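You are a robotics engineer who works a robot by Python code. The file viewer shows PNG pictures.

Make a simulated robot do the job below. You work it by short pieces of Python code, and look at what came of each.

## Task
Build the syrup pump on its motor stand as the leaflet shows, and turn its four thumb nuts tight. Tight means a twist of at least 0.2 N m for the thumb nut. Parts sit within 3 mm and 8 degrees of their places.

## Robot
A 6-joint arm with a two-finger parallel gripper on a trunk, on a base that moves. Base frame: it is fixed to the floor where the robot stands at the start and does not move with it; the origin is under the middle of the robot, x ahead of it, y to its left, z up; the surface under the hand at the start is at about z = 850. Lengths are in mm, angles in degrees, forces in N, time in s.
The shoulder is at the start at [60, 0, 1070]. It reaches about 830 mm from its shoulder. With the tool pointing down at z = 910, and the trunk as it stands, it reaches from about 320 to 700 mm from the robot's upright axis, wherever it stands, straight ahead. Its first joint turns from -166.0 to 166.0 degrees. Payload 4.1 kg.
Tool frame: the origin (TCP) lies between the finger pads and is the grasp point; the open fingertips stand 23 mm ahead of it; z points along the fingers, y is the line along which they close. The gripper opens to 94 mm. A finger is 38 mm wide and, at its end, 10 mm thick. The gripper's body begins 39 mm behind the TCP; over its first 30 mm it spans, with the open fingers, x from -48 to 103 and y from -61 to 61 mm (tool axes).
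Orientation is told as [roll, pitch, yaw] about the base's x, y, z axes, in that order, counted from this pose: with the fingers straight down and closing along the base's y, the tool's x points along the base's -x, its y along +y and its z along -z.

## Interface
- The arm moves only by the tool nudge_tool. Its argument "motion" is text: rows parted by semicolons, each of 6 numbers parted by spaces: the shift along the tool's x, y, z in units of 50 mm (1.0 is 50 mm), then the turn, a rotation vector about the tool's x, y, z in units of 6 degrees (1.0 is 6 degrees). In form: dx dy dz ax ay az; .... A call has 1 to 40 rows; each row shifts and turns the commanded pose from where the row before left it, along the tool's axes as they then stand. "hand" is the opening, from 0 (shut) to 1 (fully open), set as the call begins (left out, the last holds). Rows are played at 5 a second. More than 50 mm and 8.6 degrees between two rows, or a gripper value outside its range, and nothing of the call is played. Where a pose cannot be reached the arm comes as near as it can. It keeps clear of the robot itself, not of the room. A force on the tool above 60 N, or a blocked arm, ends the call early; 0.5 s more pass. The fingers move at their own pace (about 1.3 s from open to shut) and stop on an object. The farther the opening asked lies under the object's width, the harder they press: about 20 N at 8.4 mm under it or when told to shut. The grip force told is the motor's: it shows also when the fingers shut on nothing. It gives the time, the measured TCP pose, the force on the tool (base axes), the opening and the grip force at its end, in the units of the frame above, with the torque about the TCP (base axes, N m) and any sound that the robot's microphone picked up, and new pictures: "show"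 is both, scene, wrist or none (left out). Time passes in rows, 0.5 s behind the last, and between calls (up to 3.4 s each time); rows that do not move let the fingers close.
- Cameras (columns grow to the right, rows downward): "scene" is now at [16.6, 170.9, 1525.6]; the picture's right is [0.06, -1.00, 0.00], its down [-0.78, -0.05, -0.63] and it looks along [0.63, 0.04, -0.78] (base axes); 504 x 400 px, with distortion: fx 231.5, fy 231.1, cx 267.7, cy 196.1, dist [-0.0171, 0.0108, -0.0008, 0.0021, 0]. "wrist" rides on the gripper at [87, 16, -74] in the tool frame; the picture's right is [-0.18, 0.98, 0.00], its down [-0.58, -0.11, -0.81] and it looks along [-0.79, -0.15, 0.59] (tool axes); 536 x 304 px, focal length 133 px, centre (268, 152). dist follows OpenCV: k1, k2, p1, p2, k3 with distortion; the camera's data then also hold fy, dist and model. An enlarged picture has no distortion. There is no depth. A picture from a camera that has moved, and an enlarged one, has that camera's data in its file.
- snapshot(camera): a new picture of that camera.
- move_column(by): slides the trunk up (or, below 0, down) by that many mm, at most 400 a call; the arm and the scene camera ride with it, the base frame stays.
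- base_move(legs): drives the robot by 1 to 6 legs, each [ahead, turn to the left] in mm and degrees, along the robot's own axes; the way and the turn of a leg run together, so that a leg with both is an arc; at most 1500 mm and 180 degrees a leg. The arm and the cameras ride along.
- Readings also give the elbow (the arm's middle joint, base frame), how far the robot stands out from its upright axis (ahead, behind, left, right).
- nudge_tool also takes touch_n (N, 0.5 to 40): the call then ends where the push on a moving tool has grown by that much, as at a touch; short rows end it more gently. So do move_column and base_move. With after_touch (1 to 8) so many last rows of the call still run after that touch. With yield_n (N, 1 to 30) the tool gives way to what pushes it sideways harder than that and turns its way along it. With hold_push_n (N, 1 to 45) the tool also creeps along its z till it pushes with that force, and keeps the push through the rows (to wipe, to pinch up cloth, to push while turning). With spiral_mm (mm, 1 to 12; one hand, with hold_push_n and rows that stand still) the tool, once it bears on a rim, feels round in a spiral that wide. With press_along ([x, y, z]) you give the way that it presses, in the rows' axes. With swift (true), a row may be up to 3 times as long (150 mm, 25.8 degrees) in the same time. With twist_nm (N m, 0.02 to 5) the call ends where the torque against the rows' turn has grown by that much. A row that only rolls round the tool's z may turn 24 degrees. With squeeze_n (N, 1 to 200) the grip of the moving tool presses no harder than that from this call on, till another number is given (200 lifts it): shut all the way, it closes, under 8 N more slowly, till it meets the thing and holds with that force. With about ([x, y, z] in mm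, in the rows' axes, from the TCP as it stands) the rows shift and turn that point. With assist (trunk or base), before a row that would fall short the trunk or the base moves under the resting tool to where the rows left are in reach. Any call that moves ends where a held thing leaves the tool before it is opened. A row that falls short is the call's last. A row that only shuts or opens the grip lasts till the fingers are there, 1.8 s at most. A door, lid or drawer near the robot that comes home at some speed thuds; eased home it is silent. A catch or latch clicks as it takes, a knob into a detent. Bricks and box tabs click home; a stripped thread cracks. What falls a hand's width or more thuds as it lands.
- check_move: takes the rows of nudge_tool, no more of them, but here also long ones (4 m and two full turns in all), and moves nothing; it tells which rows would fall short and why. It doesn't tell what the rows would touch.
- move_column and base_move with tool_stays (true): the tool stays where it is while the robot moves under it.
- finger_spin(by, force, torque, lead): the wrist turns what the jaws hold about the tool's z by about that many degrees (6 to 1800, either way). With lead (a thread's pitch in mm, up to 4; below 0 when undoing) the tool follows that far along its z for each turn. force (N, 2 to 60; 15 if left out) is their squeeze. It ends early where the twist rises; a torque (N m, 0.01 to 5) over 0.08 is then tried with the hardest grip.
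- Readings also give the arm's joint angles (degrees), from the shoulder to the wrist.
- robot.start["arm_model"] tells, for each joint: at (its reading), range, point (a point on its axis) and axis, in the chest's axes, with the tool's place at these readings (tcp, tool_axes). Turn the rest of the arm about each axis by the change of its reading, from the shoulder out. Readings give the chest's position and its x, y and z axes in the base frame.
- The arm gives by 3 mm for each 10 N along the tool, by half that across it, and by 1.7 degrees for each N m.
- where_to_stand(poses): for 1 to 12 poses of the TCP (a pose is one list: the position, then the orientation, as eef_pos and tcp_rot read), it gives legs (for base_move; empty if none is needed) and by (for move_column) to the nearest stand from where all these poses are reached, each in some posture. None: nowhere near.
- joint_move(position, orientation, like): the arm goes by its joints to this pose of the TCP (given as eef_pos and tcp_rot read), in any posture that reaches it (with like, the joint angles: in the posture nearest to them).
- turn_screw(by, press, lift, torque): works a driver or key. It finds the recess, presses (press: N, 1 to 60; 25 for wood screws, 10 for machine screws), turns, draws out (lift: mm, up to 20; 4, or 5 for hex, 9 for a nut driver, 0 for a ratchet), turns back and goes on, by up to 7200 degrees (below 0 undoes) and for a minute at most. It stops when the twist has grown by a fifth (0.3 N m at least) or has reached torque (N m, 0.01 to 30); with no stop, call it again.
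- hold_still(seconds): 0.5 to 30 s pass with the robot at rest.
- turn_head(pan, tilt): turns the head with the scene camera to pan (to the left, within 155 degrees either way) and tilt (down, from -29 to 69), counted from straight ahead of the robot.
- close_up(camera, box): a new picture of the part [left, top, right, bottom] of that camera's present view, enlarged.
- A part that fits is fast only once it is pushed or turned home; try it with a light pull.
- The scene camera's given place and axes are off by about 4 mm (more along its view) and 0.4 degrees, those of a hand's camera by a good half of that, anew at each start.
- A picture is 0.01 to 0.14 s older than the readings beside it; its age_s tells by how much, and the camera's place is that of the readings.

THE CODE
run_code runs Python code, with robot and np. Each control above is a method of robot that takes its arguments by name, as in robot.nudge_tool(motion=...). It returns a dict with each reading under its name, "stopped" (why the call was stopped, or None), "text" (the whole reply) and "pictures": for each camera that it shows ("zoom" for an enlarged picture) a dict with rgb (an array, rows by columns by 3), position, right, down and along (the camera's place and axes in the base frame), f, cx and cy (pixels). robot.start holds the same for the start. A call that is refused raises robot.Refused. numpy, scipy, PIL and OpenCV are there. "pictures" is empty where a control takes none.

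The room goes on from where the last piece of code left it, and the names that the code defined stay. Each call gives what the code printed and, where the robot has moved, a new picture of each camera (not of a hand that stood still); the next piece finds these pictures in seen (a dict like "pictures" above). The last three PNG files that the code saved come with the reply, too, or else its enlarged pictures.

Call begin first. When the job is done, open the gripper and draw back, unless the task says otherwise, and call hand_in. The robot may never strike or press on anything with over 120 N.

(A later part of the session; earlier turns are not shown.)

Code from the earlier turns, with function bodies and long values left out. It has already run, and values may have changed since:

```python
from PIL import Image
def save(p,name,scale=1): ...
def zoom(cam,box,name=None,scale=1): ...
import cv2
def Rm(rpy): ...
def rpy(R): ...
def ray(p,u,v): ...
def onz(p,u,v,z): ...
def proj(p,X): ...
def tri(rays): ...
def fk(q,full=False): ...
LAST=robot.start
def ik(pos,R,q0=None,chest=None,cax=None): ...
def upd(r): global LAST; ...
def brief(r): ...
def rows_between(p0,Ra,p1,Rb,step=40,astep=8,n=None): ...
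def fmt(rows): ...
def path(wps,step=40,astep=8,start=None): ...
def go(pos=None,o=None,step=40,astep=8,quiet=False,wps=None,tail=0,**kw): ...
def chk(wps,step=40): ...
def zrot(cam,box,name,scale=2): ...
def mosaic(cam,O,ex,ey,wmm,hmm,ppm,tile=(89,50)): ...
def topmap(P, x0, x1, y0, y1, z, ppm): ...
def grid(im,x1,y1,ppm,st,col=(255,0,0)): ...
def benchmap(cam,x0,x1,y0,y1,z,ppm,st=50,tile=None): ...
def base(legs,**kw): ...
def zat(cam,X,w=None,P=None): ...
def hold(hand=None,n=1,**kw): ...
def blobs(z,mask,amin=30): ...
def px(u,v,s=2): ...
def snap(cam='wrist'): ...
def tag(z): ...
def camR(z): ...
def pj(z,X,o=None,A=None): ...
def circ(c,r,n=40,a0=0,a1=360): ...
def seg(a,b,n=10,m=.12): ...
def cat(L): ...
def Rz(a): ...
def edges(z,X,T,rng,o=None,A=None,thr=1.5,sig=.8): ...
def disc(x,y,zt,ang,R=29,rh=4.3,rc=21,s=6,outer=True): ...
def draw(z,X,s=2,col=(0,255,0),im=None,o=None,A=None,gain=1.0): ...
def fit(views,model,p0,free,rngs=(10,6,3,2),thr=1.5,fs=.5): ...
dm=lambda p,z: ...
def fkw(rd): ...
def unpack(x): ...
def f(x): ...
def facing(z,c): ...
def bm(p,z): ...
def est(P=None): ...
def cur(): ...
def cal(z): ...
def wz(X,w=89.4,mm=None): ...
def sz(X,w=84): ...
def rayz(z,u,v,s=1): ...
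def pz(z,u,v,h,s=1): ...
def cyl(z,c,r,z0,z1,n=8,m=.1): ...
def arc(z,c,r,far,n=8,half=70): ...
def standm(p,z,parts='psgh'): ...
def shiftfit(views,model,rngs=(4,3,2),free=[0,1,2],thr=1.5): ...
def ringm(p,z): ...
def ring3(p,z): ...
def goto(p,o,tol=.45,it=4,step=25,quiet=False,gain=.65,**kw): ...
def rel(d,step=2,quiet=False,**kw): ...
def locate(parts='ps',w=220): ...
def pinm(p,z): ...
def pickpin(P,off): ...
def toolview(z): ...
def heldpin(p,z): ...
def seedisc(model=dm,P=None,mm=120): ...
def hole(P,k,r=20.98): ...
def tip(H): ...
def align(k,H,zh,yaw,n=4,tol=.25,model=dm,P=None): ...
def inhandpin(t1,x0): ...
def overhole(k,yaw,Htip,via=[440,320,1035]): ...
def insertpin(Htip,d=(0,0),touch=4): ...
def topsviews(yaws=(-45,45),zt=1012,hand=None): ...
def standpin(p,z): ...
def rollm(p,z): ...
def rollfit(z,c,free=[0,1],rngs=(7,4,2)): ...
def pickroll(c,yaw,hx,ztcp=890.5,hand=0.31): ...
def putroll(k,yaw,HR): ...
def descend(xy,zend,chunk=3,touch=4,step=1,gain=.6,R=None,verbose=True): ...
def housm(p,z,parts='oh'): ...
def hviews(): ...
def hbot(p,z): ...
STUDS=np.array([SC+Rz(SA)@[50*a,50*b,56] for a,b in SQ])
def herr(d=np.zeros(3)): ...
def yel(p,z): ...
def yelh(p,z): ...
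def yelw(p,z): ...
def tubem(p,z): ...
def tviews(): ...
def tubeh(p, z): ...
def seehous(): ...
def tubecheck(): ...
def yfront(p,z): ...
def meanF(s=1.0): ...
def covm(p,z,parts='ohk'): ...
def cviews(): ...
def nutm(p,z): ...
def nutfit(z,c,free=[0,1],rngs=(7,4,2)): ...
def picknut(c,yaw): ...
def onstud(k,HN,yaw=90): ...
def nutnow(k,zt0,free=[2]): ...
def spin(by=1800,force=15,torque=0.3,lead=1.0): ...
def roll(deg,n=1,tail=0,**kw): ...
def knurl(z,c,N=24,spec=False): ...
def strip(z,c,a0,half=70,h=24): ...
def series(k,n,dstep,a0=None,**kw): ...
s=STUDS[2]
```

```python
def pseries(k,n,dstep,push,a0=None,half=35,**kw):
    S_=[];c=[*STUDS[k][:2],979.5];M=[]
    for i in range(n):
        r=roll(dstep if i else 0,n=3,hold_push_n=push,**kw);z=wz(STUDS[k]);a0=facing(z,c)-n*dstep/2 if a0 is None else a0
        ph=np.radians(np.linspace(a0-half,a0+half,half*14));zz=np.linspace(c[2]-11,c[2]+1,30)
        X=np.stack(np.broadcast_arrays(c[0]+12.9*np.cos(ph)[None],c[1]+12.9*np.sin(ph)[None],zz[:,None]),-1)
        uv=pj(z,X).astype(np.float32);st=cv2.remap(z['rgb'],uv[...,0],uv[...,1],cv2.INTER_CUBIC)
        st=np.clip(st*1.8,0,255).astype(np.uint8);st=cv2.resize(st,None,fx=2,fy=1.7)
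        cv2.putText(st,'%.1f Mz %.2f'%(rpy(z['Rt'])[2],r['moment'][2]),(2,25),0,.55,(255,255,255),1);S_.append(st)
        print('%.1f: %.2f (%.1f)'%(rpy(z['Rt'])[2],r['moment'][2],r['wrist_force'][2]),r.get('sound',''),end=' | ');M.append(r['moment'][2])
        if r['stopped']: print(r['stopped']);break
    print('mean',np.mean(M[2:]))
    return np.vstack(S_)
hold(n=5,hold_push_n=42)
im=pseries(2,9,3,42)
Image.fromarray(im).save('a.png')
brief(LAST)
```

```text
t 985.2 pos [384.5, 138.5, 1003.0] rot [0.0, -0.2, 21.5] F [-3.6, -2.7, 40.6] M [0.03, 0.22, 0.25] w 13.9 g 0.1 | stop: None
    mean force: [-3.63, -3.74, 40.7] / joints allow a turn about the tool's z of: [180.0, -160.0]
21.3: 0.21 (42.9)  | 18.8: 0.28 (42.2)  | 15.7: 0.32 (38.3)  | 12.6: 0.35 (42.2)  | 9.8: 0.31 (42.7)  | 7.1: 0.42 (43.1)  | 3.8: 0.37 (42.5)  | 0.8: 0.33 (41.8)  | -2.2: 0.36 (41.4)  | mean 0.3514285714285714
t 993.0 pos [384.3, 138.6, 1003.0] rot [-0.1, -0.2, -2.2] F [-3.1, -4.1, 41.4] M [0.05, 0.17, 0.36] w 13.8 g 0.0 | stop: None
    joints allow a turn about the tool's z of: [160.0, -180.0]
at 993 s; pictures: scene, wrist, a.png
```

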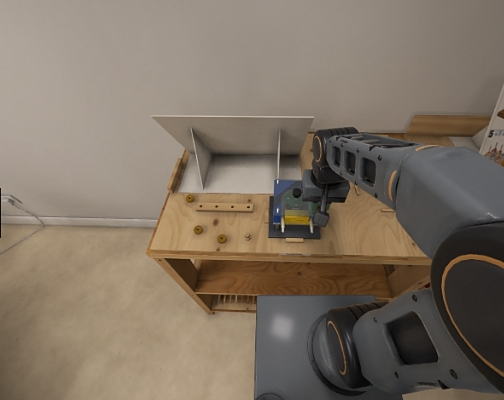

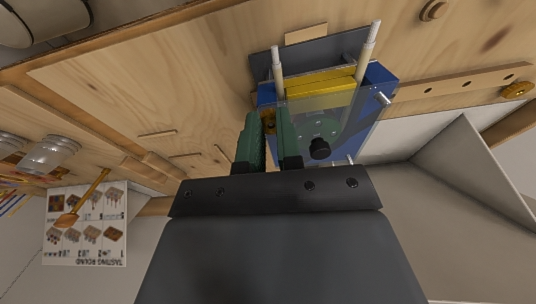

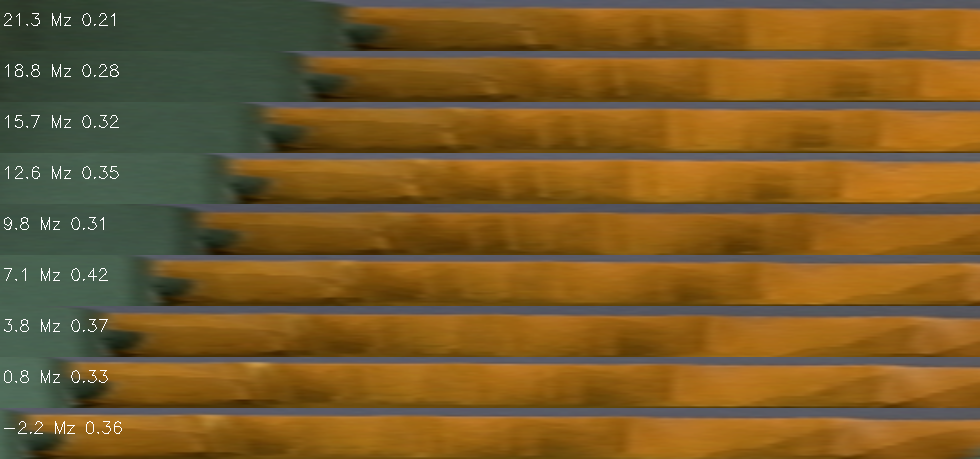

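```python
r=upd(robot.nudge_tool(motion='; '.join(['0 0 -0.06 0 0 0']*6+['0 0 -0.2 0 0 0']*2)));brief(r)
p,im=nutnow(2,979.5);Image.fromarray(im).save('a.png') if isinstance(im,np.ndarray) else None
t=est()[0]
go([t[0],t[1],1040],[0,0,0],quiet=True,step=15)
go(wps=[([353,398,1040],[0,0,0]),([353,398,950],[0,0,0])],step=35,hand=0.38)
z=wz([353,398,870],w=200);save(z,'b.png',2)
```

```text
t 995.1 pos [383.7, 138.1, 1024.2] rot [0.2, -0.1, -2.8] F [0.6, 0.3, 0.3] M [0.02, -0.02, 0.01] w 13.7 g 0.1 | stop: None
    joints allow a turn about the tool's z of: [160.0, -180.0]
nut top free [384.61 139.17 978.83] (0.21, 57, 88) | on axis 979.4875383088839 | TCP [ 382.7   139.32 1025.41] [ 0.11  0.06 -2.82]
t 998.5 pos [353.2, 399.2, 949.0] rot [0.0, 0.1, -0.4] F [-0.3, -0.1, 0.1] M [0.03, 0.03, 0.0] w 36.2 g 0.1 | stop: None
    joints allow a turn about the tool's z of: [120.0, -220.0]
at 998 s; pictures: scene, wrist, a.png, b.png
```

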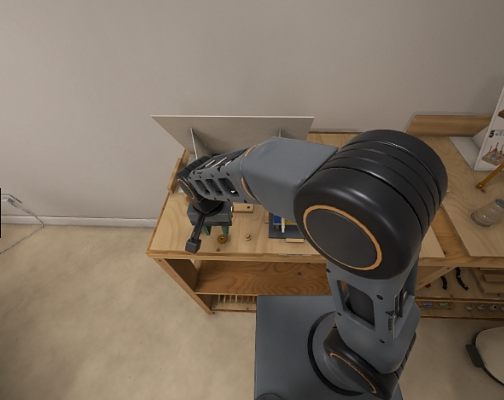

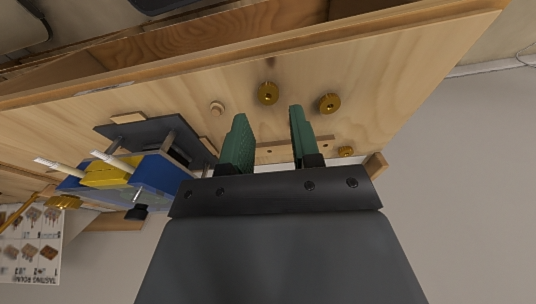

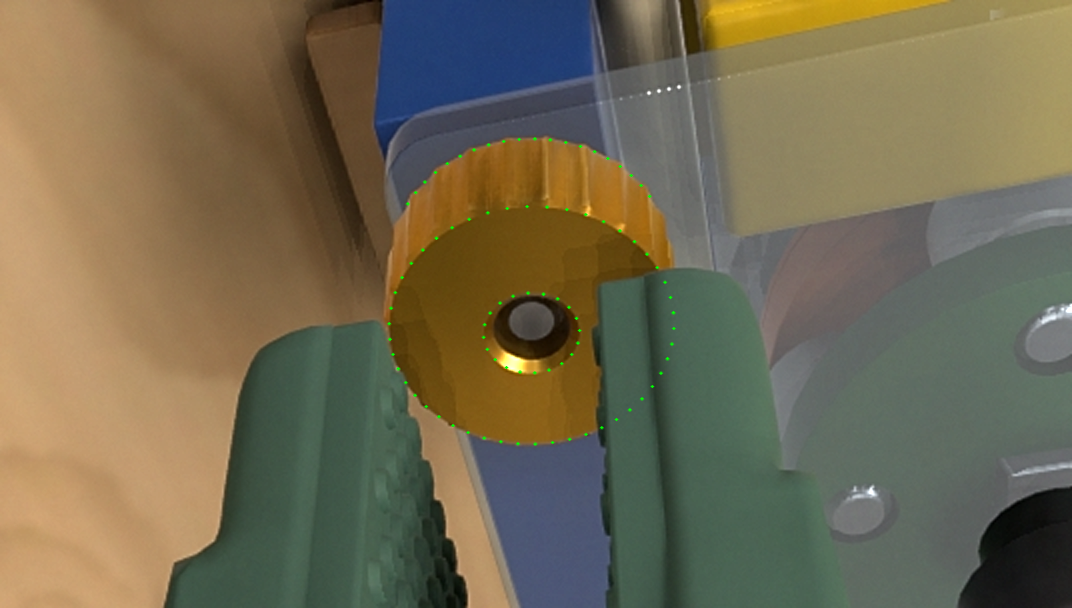

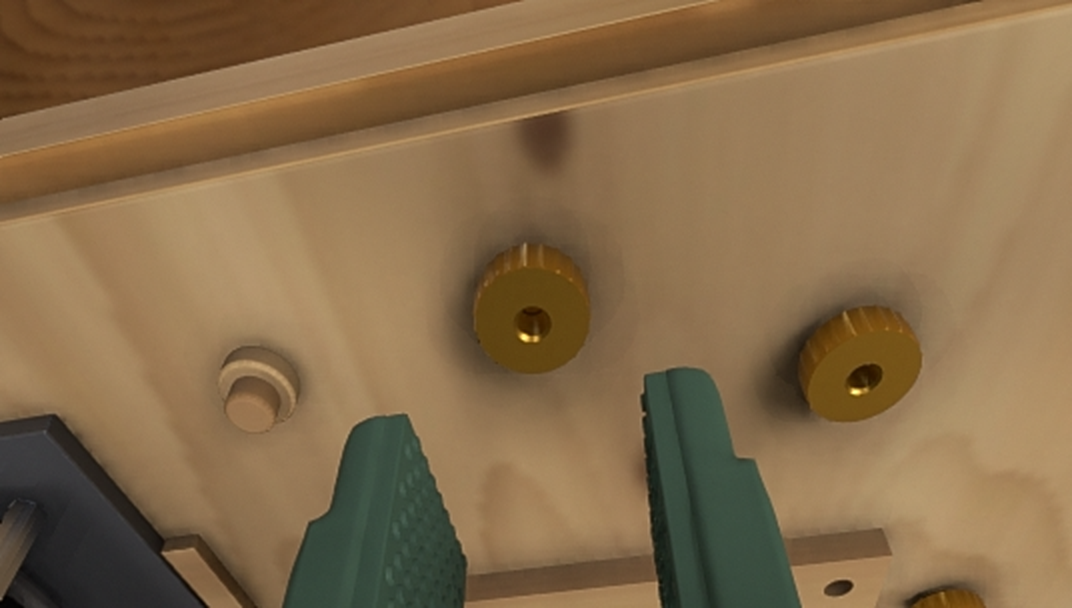

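```python
HN,b=picknut([353,398],0)
Image.fromarray(b).save('a.png');print(HN)
```

```text
nut [353.6  396.46 874.8 ] (0.21, 70, 88)
  centring [-0.14  0.06]
t 1006.0 pos [354.7, 396.3, 888.7] rot [0.1, 0.3, 0.2] F [0.5, -0.5, 0.0] M [-0.02, -0.02, 0.01] w 24.7 g 20.2 | stop: None
    mean force: [-0.05, 0.09, 0.18] / joints allow a turn about the tool's z of: [120.0, -220.0]
grip at [354.17 397.07 888.69] [354.2  396.11 888.72]
in hand [  0.03  -0.15 -13.9 ] (0.39, 71, 88) [ -0.42  -0.07 -13.41] (0.23, 70, 88)
[ -0.19  -0.11 -13.66]
at 1008 s; pictures: scene, wrist, a.png
```

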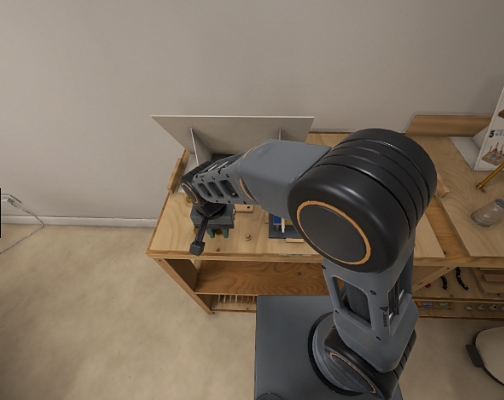

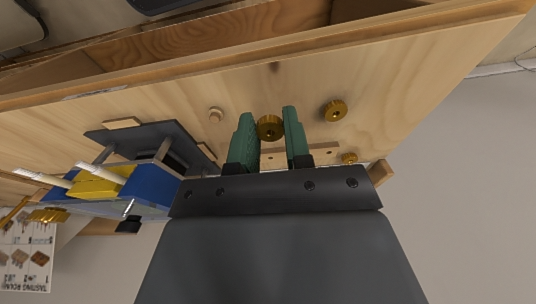

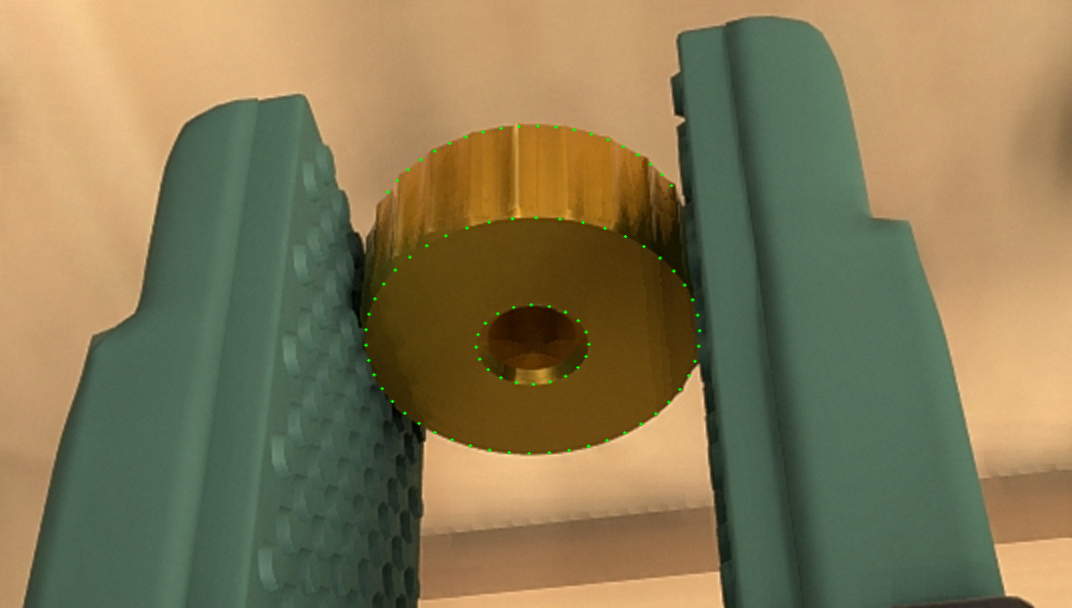

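```python
tg,R,im=onstud(0,HN,yaw=80)
Image.fromarray(im).save('a.png')
if not LAST['stopped']:
    r=descend(tg,993,chunk=3,step=.4,R=R,touch=3)
print('nut bottom',est()[0][2]+HN[2]-12.8)
save(wz(STUDS[0]),'b.png',2)
```

```text
stud seen [-0.52 -0.32] (0.32, 21, 24)
z 1014.8 exy [ 0.15 -0.22] F [0.2, -0.2, -1.4] M [0.02, -0.01, -0.01] w 24.7  
z 1010.7 exy [0.34 0.65] F [-0.1, -0.2, -0.6] M [-0.01, -0.02, -0.01] w 24.7  
z 1009.7 exy [ 0.53 -0.49] F [-0.1, -0.2, -0.1] M [-0.01, -0.01, 0.0] w 24.7  
z 1007.9 exy [-0.64 -0.63] F [-0.6, 0.1, -0.5] M [0.01, -0.02, -0.01] w 24.7  
z 1005.1 exy [-0.48  0.84] F [-0.1, 0.4, -0.7] M [0.0, -0.03, 0.02] w 24.7  
z 1002.0 exy [-0.35  0.17] F [-0.5, -0.1, 0.3] M [-0.02, 0.0, -0.02] w 24.7  
z 1000.9 exy [-0.26  0.17] F [-0.1, 2.6, 0.9] M [0.07, 0.02, -0.02] w 24.7  
z 999.7 exy [ 0.06 -0.13] F [-1.4, 2.9, 0.3] M [0.08, 0.04, -0.02] w 24.7  
nut bottom 973.2463807199115
z 998.0 exy [0.03 0.29] F [-0.2, 0.5, -0.5] M [0.02, 0.03, -0.01] w 24.7 STOP stopped in row 5: the force on the tool changed by as much a 
nut bottom 971.5118134698353
at 1022 s; pictures: scene, wrist, a.png, b.png
```

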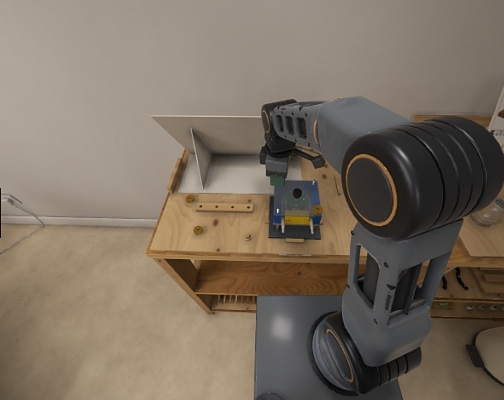

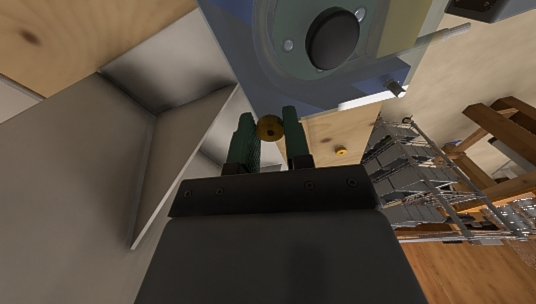

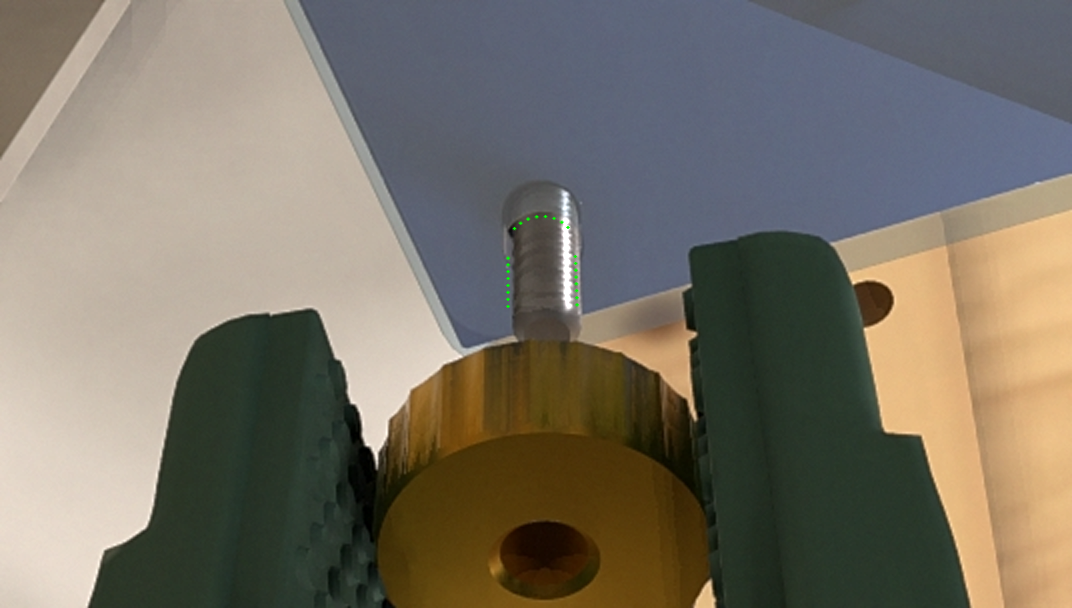

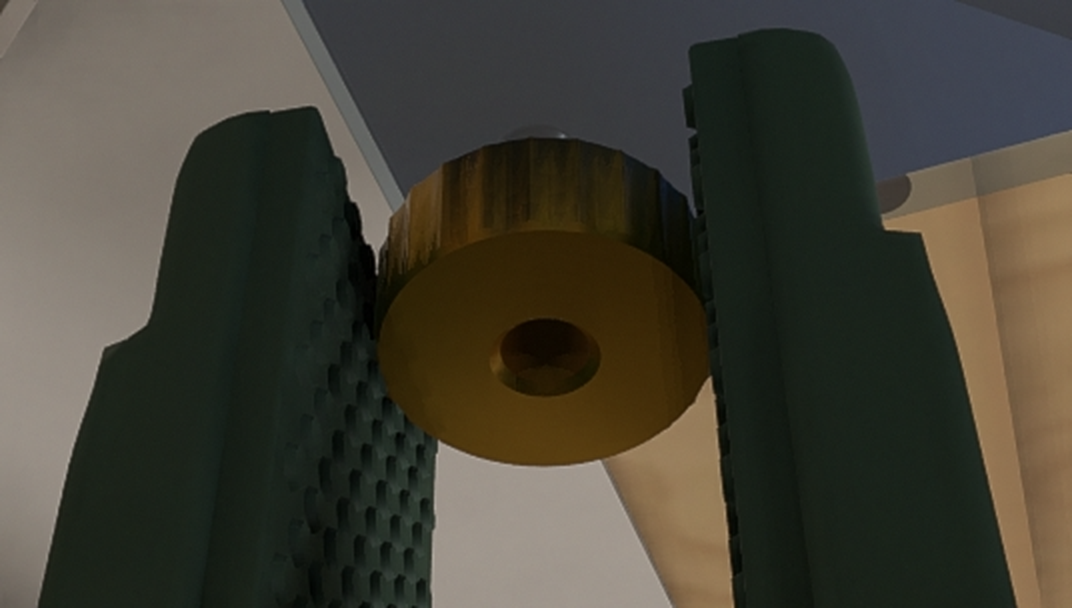

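```python
def stroke(k,deg=160,push=3,tw=0.15):
    r=roll(deg,n=int(np.ceil(deg/16)),hold_push_n=push,twist_nm=tw)
    t,R=est();print('  end',t,round(rpy(R)[2],1),'F',r['wrist_force'],'M',r['moment'],'w',r['gripper_width'],r['stopped'],r.get('sound',''))
    return r
def regrip(k,yaw=80,zt=None):
    t,R=est()
    upd(robot.nudge_tool(motion='0 0 0 0 0 0',hand=0.37))
    d=yaw-rpy(R)[2]
    roll(-d,n=int(np.ceil(abs(d)/23)))
    z=wz([*STUDS[k][:2],t[2]-18]);p,q,_=nutfit(z,[*STUDS[k][:2],t[2]-14],[2],(6,3,2));print('nut top',round(p[2],2),q)
    goto([*STUDS[k][:2],p[2]+13.8],[0,0,yaw],it=2,quiet=True)
    upd(robot.nudge_tool(motion='0 0 0 0 0 0',hand=0));return p[2]
r=stroke(0)
if not r['stopped']:
    regrip(0);r=stroke(0)
if not r['stopped']:
    regrip(0);r=stroke(0)
save(wz(STUDS[0]),'b.png',2)
```

```text
end [485.67 236.73 997.15] -80.4 F [-0.8, -2.4, -0.3] M [-0.01, -0.04, 0.04] w 24.7 None 
nut top 984.11 (0.55, 49, 88)
  end [486.24 237.35 997.4 ] -80.3 F [0.3, -0.3, 1.9] M [-0.01, 0.0, 0.02] w 25.0 None 
nut top 983.28 (0.51, 55, 88)
  end [485.89 237.14 997.12] -80.4 F [0.8, -0.8, 2.6] M [0.03, 0.03, 0.04] w 24.9 None
at 1038 s; pictures: scene, wrist, b.png
```

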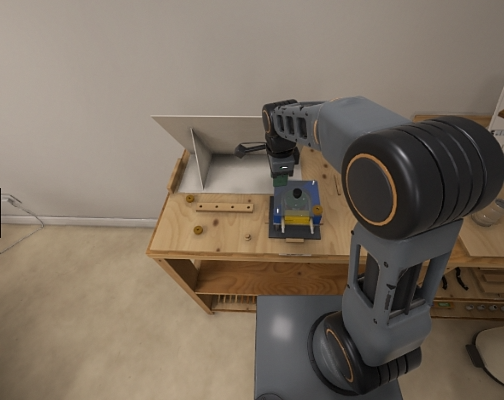

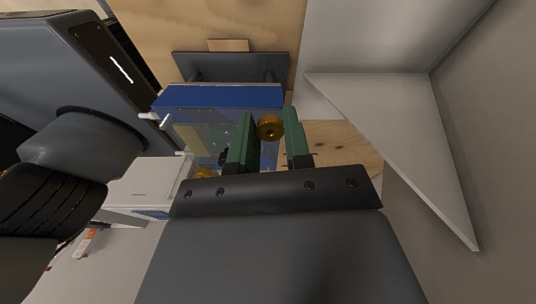

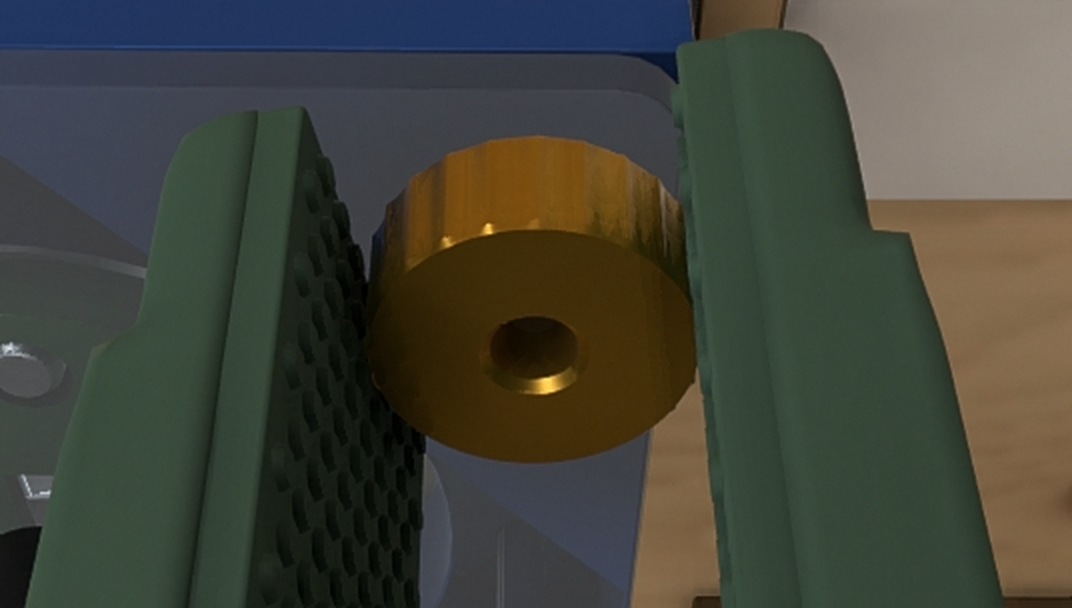

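```python
for i in range(10):
    zt=regrip(0);r=stroke(0)
    if r['stopped'] or r['moment'][2]>0.12: break
save(wz(STUDS[0]),'b.png',2)
```

```text
nut top 983.08 (0.42, 60, 88)
  end [486.44 237.22 996.58] -80.2 F [-0.2, -3.1, 2.8] M [0.01, -0.01, 0.01] w 25.0 None 
nut top 982.93 (0.53, 48, 88)
  end [486.05 237.22 995.65] -80.3 F [-0.2, 0.2, 2.8] M [-0.06, 0.01, 0.06] w 24.8 None 
nut top 982.62 (0.57, 58, 88)
  end [485.48 237.3  995.92] -80.4 F [-0.1, -0.6, 2.4] M [0.03, 0.01, 0.0] w 25.0 None 
nut top 981.48 (0.45, 61, 88)
  end [486.04 237.37 995.19] -80.3 F [0.1, 2.3, 2.2] M [-0.02, 0.05, 0.04] w 24.9 None 
nut top 981.11 (0.41, 62, 88)
  end [485.99 236.5  994.47] -80.4 F [-0.4, 0.1, 2.6] M [-0.01, 0.01, 0.0] w 25.1 None 
nut top 981.12 (0.64, 44, 88)
  end [485.63 237.69 995.02] -67.7 F [1.0, -0.3, 0.5] M [-0.02, -0.04, -0.13] w 24.9 stopped in row 10: the torque grew by the amount asked; the commanded pose is now the measured one
at 1079 s; pictures: scene, wrist, b.png
```

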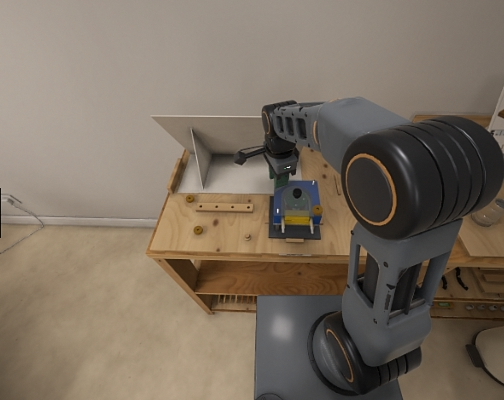

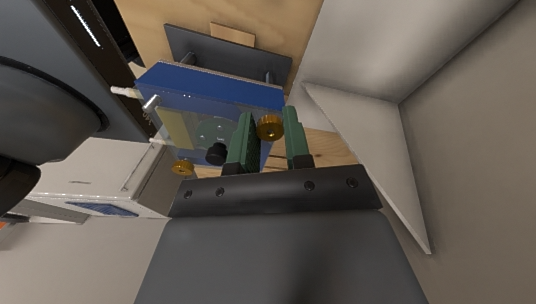

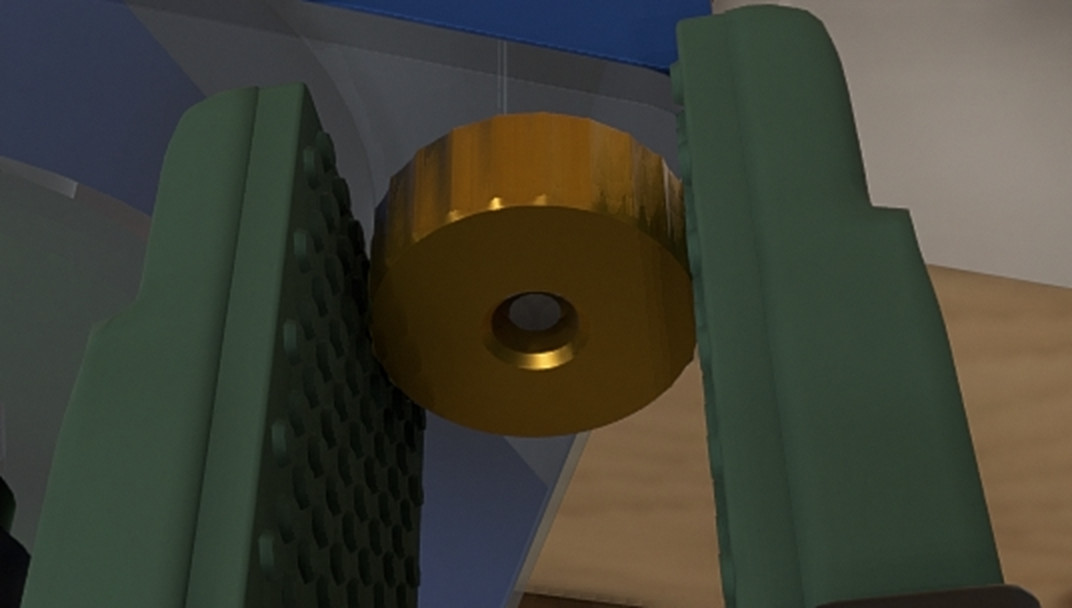

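```python
def ontop(k,yaw=60):
    s=STUDS[k]
    hold(0.41,n=2)
    t,R=est();go([s[0],s[1],1011],R,step=8,quiet=True)
    goto([s[0],s[1],1009],[0,0,yaw],step=8,quiet=True)
    p,im=nutnow(k,979.5)
    hold(0.15,n=3)
    r=descend(s,1000,chunk=2,step=.5,touch=3,R=Rm([0,0,yaw]))
    return im
im=ontop(0);Image.fromarray(im).save('a.png')
hold(n=8,hold_push_n=42)
im=pseries(0,12,5,42)
Image.fromarray(im).save('b.png')
brief(LAST)
```

```text
t 1079.8 pos [486.3, 238.4, 995.3] rot [-0.1, -0.1, -67.6] F [-0.8, -0.6, 0.5] M [0.0, -0.01, 0.0] w 38.8 g 0.0 | stop: None
    mean force: [-0.04, 0.05, 0.02] / joints allow a turn about the tool's z of: [80.0, -260.0]
nut top free [486.59 237.92 979.65] (0.14, 68, 88) | on axis 980.3718740451651 | TCP [ 486.13  238.32 1009.46] [-0.15  0.01 60.18]
t 1087.2 pos [486.9, 237.4, 1009.2] rot [-0.1, 0.1, 60.1] F [-0.4, 0.1, -1.0] M [-0.01, -0.01, 0.03] w 14.0 g 0.1 | stop: None
    mean force: [-0.07, 0.14, -0.03] / joints allow a turn about the tool's z of: [210.0, -130.0]
z 1006.8 exy [-1.06  0.05] F [0.5, 0.1, -0.5] M [0.01, 0.03, 0.0] w 14.0  
z 1005.8 exy [0.26 0.31] F [-0.1, -0.3, 0.3] M [0.0, 0.0, -0.02] w 14.0  
z 1004.6 exy [0.25 0.06] F [0.9, 0.9, 1.0] M [0.03, 0.0, -0.01] w 14.0 STOP stopped in row 5: the force on the tool changed by as much a 
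t 1093.8 pos [487.4, 236.1, 1004.0] rot [-0.2, -0.5, 60.1] F [-1.2, -1.2, 41.1] M [-0.07, 0.32, -0.02] w 13.9 g 0.1 | stop: None
    mean force: [-0.69, -1.15, 33.24] / joints allow a turn about the tool's z of: [210.0, -130.0]
60.1: -0.07 (40.0)  | 55.4: 0.14 (42.0)  | 50.4: 0.13 (41.9)  | 45.7: 0.17 (41.6)  | 40.5: 0.16 (41.5)  | 35.4: 0.18 (43.5)  | 30.4: 0.23 (44.1)  | 25.8: 0.23 (41.6)  | 20.4: 0.25 (41.3)  | 15.5: 0.31 (43.1)  | 10.5: 0.29 (44.2)  | 5.6: 0.29 (44.0)  | mean 0.22400000000000003
t 1105.2 pos [488.0, 235.8, 1003.9] rot [0.1, -0.6, 5.6] F [-1.3, -0.8, 44.0] M [-0.18, 0.28, 0.29] w 13.9 g 0.0 | stop: None
    joints allow a turn about the tool's z of: [150.0, -180.0]
at 1105 s; pictures: scene, wrist, a.png, b.png
```

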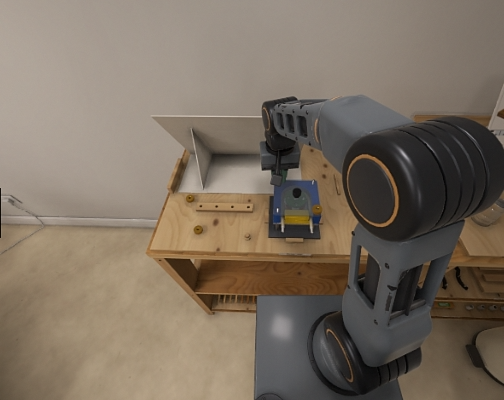

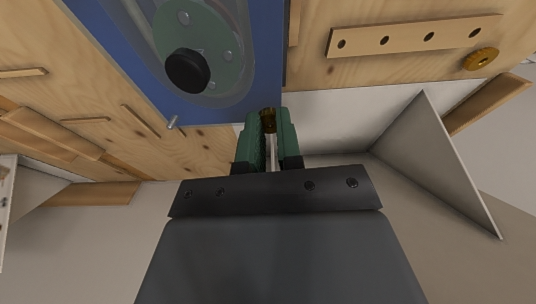

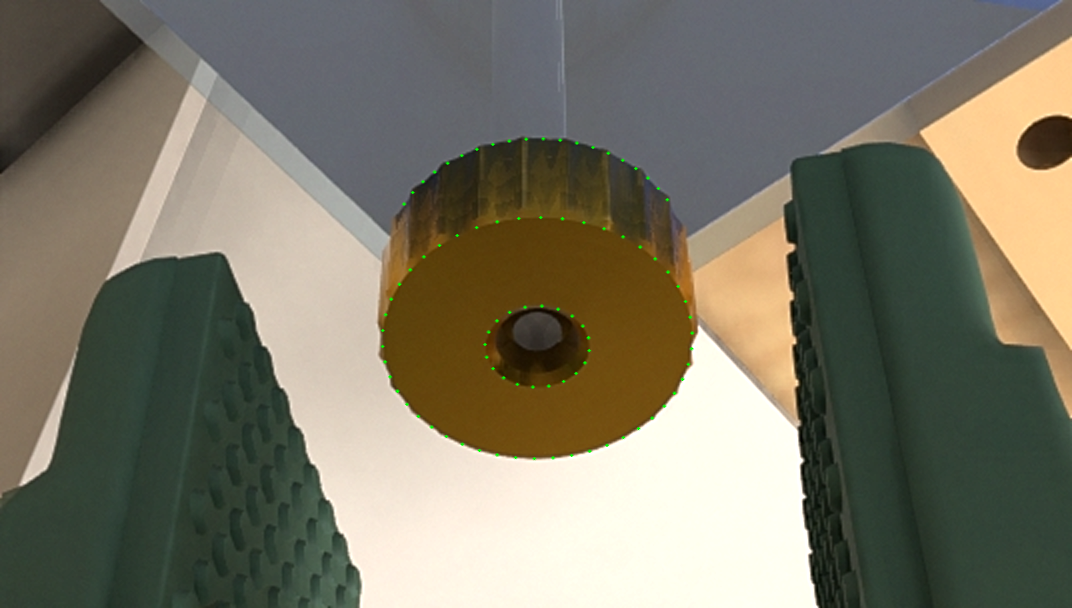

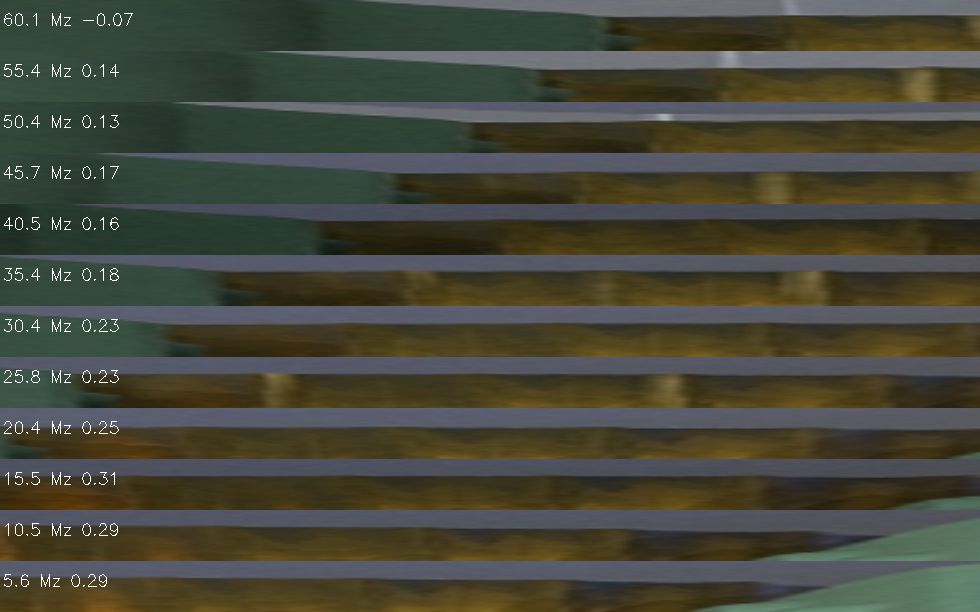

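```python
im=pseries(0,6,3,42)
def liftoff():
    r=upd(robot.nudge_tool(motion='; '.join(['0 0 -0.06 0 0 0']*6+['0 0 -0.2 0 0 0']*2)));brief(r)
liftoff()
p,im=nutnow(0,979.5);Image.fromarray(im).save('a.png')
t=est()[0]
go([470,t[1],1036],[0,0,0],quiet=True,step=15)
go(wps=[([400,330,1036],[0,0,0]),([383,472,1020],[0,0,0]),([383,472,950],[0,0,0])],step=35,hand=0.38)
z=wz([420,490,870],w=260);save(z,'b.png',2)
```

```text
5.5: 0.30 (41.6)  | 2.7: 0.29 (40.6)  | -0.3: 0.34 (41.2)  | -3.1: 0.36 (43.3)  | -6.3: 0.36 (43.3)  | -9.0: 0.40 (41.1)  | mean 0.365
t 1112.4 pos [485.5, 237.6, 1022.8] rot [-0.1, 0.0, -10.0] F [0.6, -0.9, 0.7] M [-0.05, 0.0, -0.02] w 14.0 g 0.1 | stop: None
    joints allow a turn about the tool's z of: [140.0, -200.0]
nut top free [487.05 236.79 978.16] (0.13, 58, 88) | on axis 979.6682583595912 | TCP [ 485.84  238.11 1022.6 ] [ -0.05   0.03 -10.13]
t 1115.8 pos [383.2, 472.3, 950.7] rot [0.3, 0.2, -0.1] F [-0.8, 0.2, -0.2] M [0.0, 0.0, 0.01] w 35.9 g 0.0 | stop: None
    joints allow a turn about the tool's z of: [120.0, -220.0]
at 1116 s; pictures: scene, wrist, a.png, b.png
```

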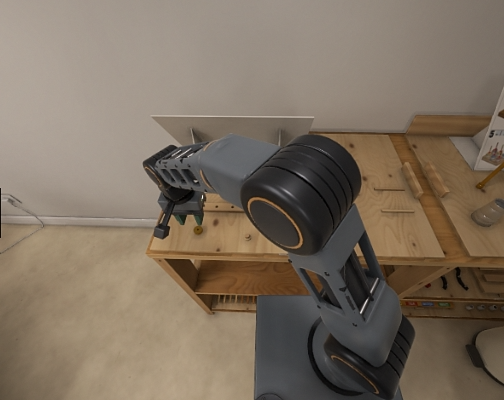

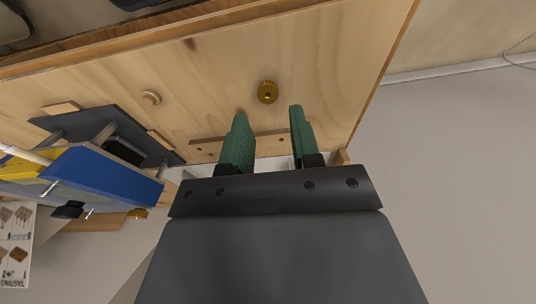

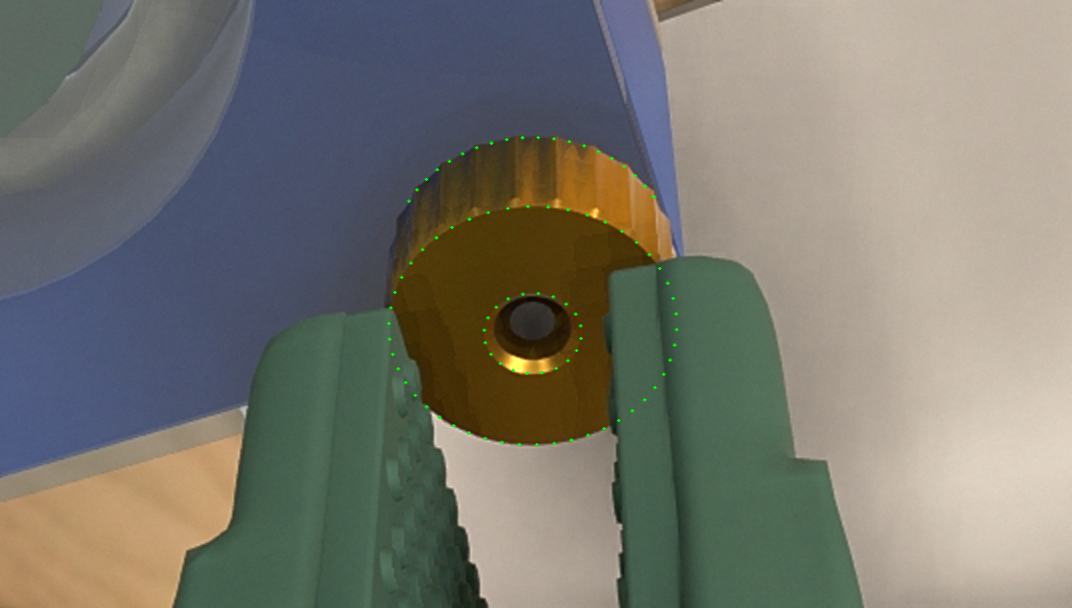

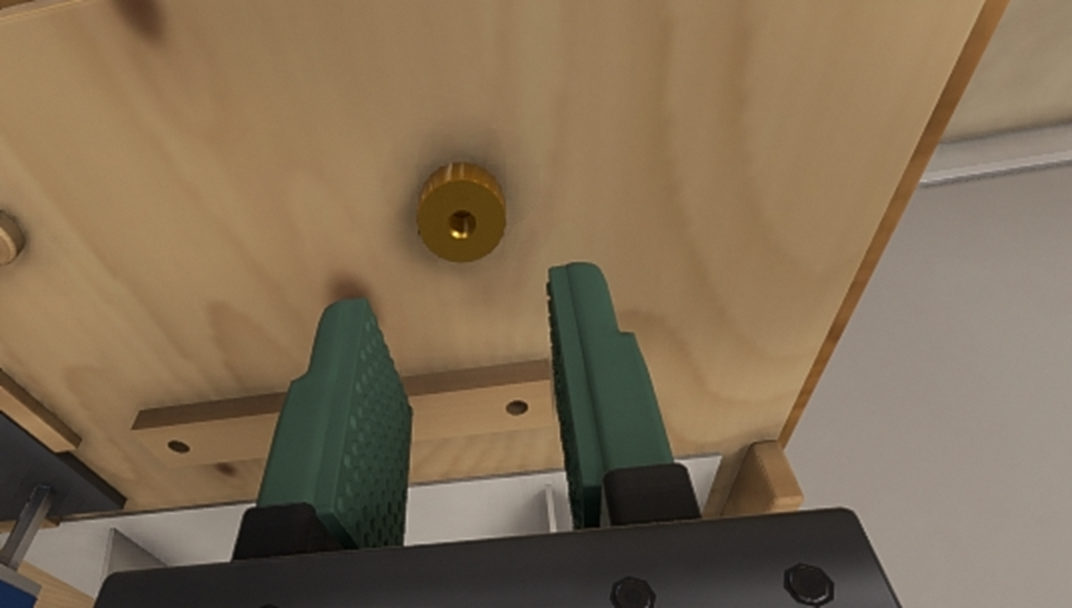

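```python
HN,b=picknut([383,472],0)
Image.fromarray(b).save('a.png');print(HN)
assert LAST['gripper_width']>23 and np.linalg.norm(HN[:2])<1.2
tg,R,im=onstud(1,HN,yaw=80)
Image.fromarray(im).save('b.png')
if not LAST['stopped']:
    r=descend(tg,993,chunk=3,step=.4,R=R,touch=3)
print('nut bottom',est()[0][2]+HN[2]-12.8)
save(wz(STUDS[1]),'c.png',2)
```

```text
nut [382.67 470.44 874.8 ] (0.26, 74, 88)
  centring [-0.65  0.09]
  centring [-0.56  0.15]
  centring [1.01 0.03]
t 1125.8 pos [381.9, 470.3, 888.0] rot [0.3, 0.1, -0.1] F [0.0, 0.2, -0.8] M [0.03, 0.0, -0.02] w 24.9 g 19.9 | stop: None
    mean force: [0.0, -0.05, 0.28] / joints allow a turn about the tool's z of: [120.0, -220.0]
grip at [382.45 470.92 889.02] [382.43 470.68 888.5 ]
in hand [ -0.31  -0.05 -13.96] (0.34, 71, 88) [ -0.04  -0.1  -14.27] (0.13, 71, 88)
[ -0.17  -0.08 -14.11]
stud seen [-0.01 -0.42] (0.31, 20, 24)
z 1014.2 exy [-0.3   0.27] F [-0.7, 0.2, -1.3] M [-0.01, 0.02, 0.01] w 24.9  
z 1010.4 exy [-0.39  0.33] F [-1.1, 0.3, -1.1] M [0.02, -0.03, 0.0] w 24.9  
z 1008.4 exy [-0.47  0.21] F [0.5, 0.5, -0.3] M [-0.01, -0.03, -0.03] w 24.9  
z 1005.6 exy [-0.83  0.53] F [0.6, -0.5, 0.2] M [-0.04, 0.03, -0.02] w 24.9  
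z 1002.0 exy [ 0.66 -0.  ] F [-0.4, 0.1, 0.5] M [-0.02, 0.0, 0.0] w 24.9  
z 1000.4 exy [ 0.2  -0.12] F [0.2, 0.1, -0.4] M [-0.03, 0.03, -0.01] w 24.9  
nut bottom 973.5117838731813
z 997.8 exy [-0.04  0.8 ] F [-0.3, 0.9, -0.4] M [0.04, 0.05, 0.01] w 24.9 STOP stopped in row 7: the force on the tool changed by as much a 
nut bottom 970.9157083950801
at 1141 s; pictures: scene, wrist, a.png, b.png, c.png
```

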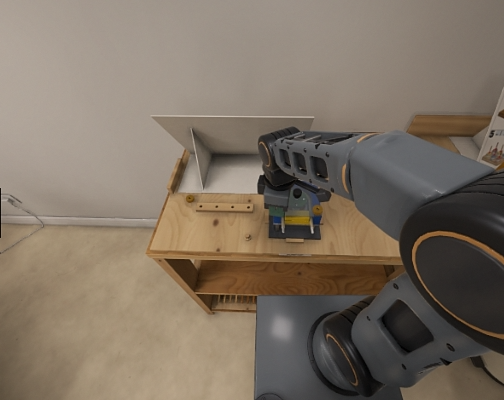

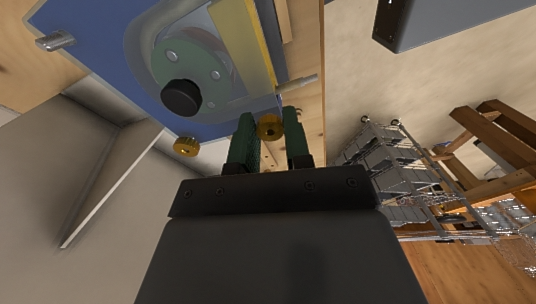

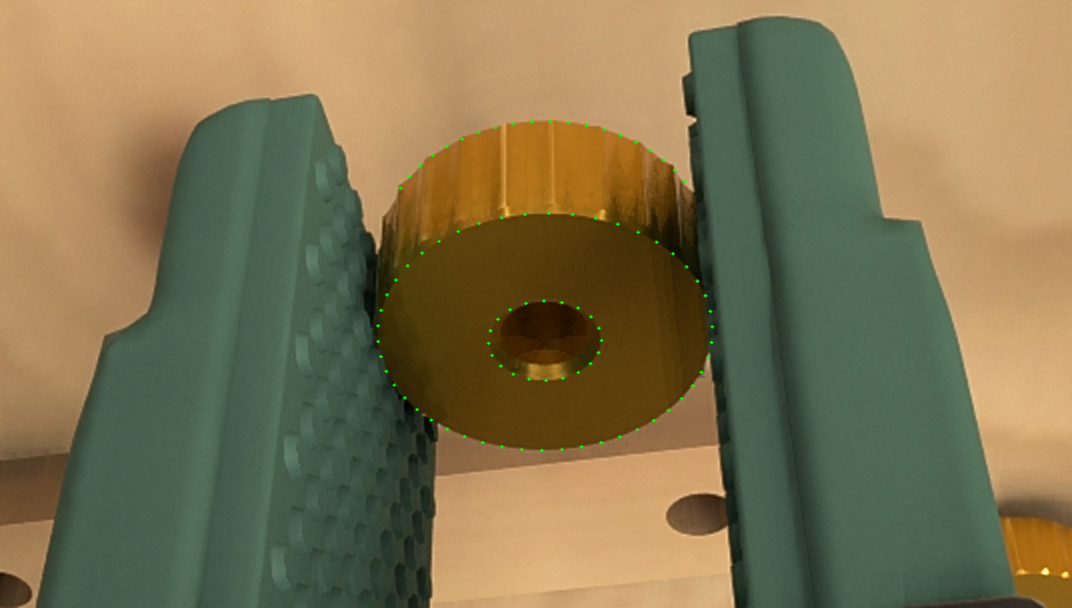

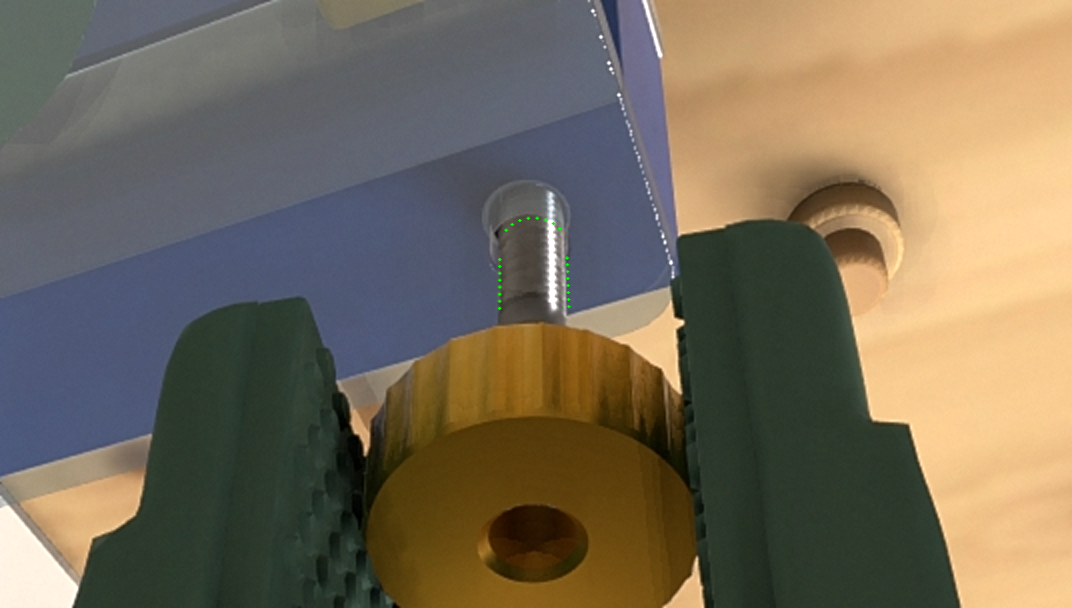

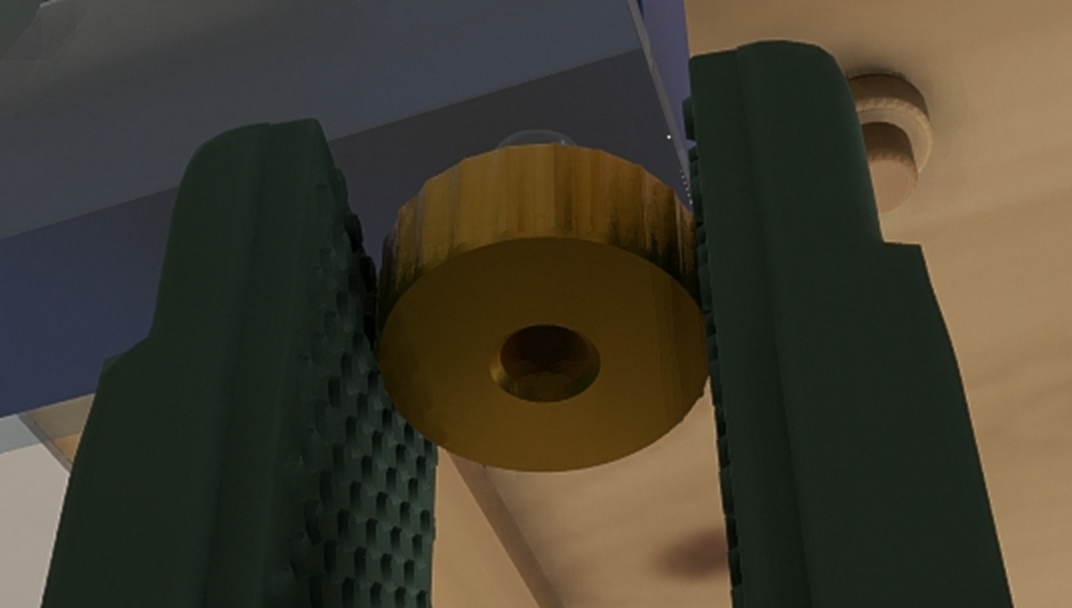

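```python
r=stroke(1)
for i in range(12):
    if r['stopped'] or r['moment'][2]>0.12: break
    zt=regrip(1);r=stroke(1)
print('strokes',i+1)
save(wz(STUDS[1]),'b.png',2)
```

```text
end [386.26 238.69 997.25] -80.2 F [0.1, -3.0, 0.4] M [-0.14, 0.05, 0.03] w 24.9 None 
nut top 983.86 (0.6, 34, 88)
  end [386.17 239.92 997.24] -80.3 F [0.2, 2.1, 2.0] M [-0.01, 0.05, 0.0] w 24.8 None 
nut top 983.74 (0.75, 26, 88)
  end [386.01 240.31 997.  ] -80.1 F [-0.2, 5.3, 2.4] M [0.06, 0.03, 0.05] w 24.8 None 
nut top 983.31 (0.51, 42, 88)
  end [386.36 240.14 997.01] -80.2 F [0.2, 2.9, 2.8] M [0.02, 0.08, -0.03] w 24.7 None 
nut top 982.58 (0.82, 27, 88)
  end [386.19 239.62 995.9 ] -80.5 F [0.2, 3.0, 3.1] M [-0.03, 0.03, 0.01] w 25.0 None 
nut top 982.49 (0.57, 35, 88)
  end [386.26 239.67 995.38] -80.2 F [-0.1, 2.2, 2.5] M [0.01, 0.03, 0.04] w 24.7 None 
nut top 981.45 (0.57, 37, 88)
  end [386.13 239.03 994.53] -80.3 F [0.5, -3.3, 2.9] M [-0.01, 0.08, -0.01] w 25.0 None 
nut top 981.49 (0.78, 32, 88)
  end [386.37 240.24 994.88] -80.6 F [2.4, 1.7, 2.6] M [-0.04, 0.1, 0.03] w 24.5 None 
nut top 981.16 (0.62, 43, 88)
  end [386.06 240.1  994.43] -80.2 F [-0.1, 0.8, 2.2] M [0.04, 0.0, 0.15] w 25.2 None 
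strokes 9
at 1202 s; pictures: scene, wrist, b.png
```

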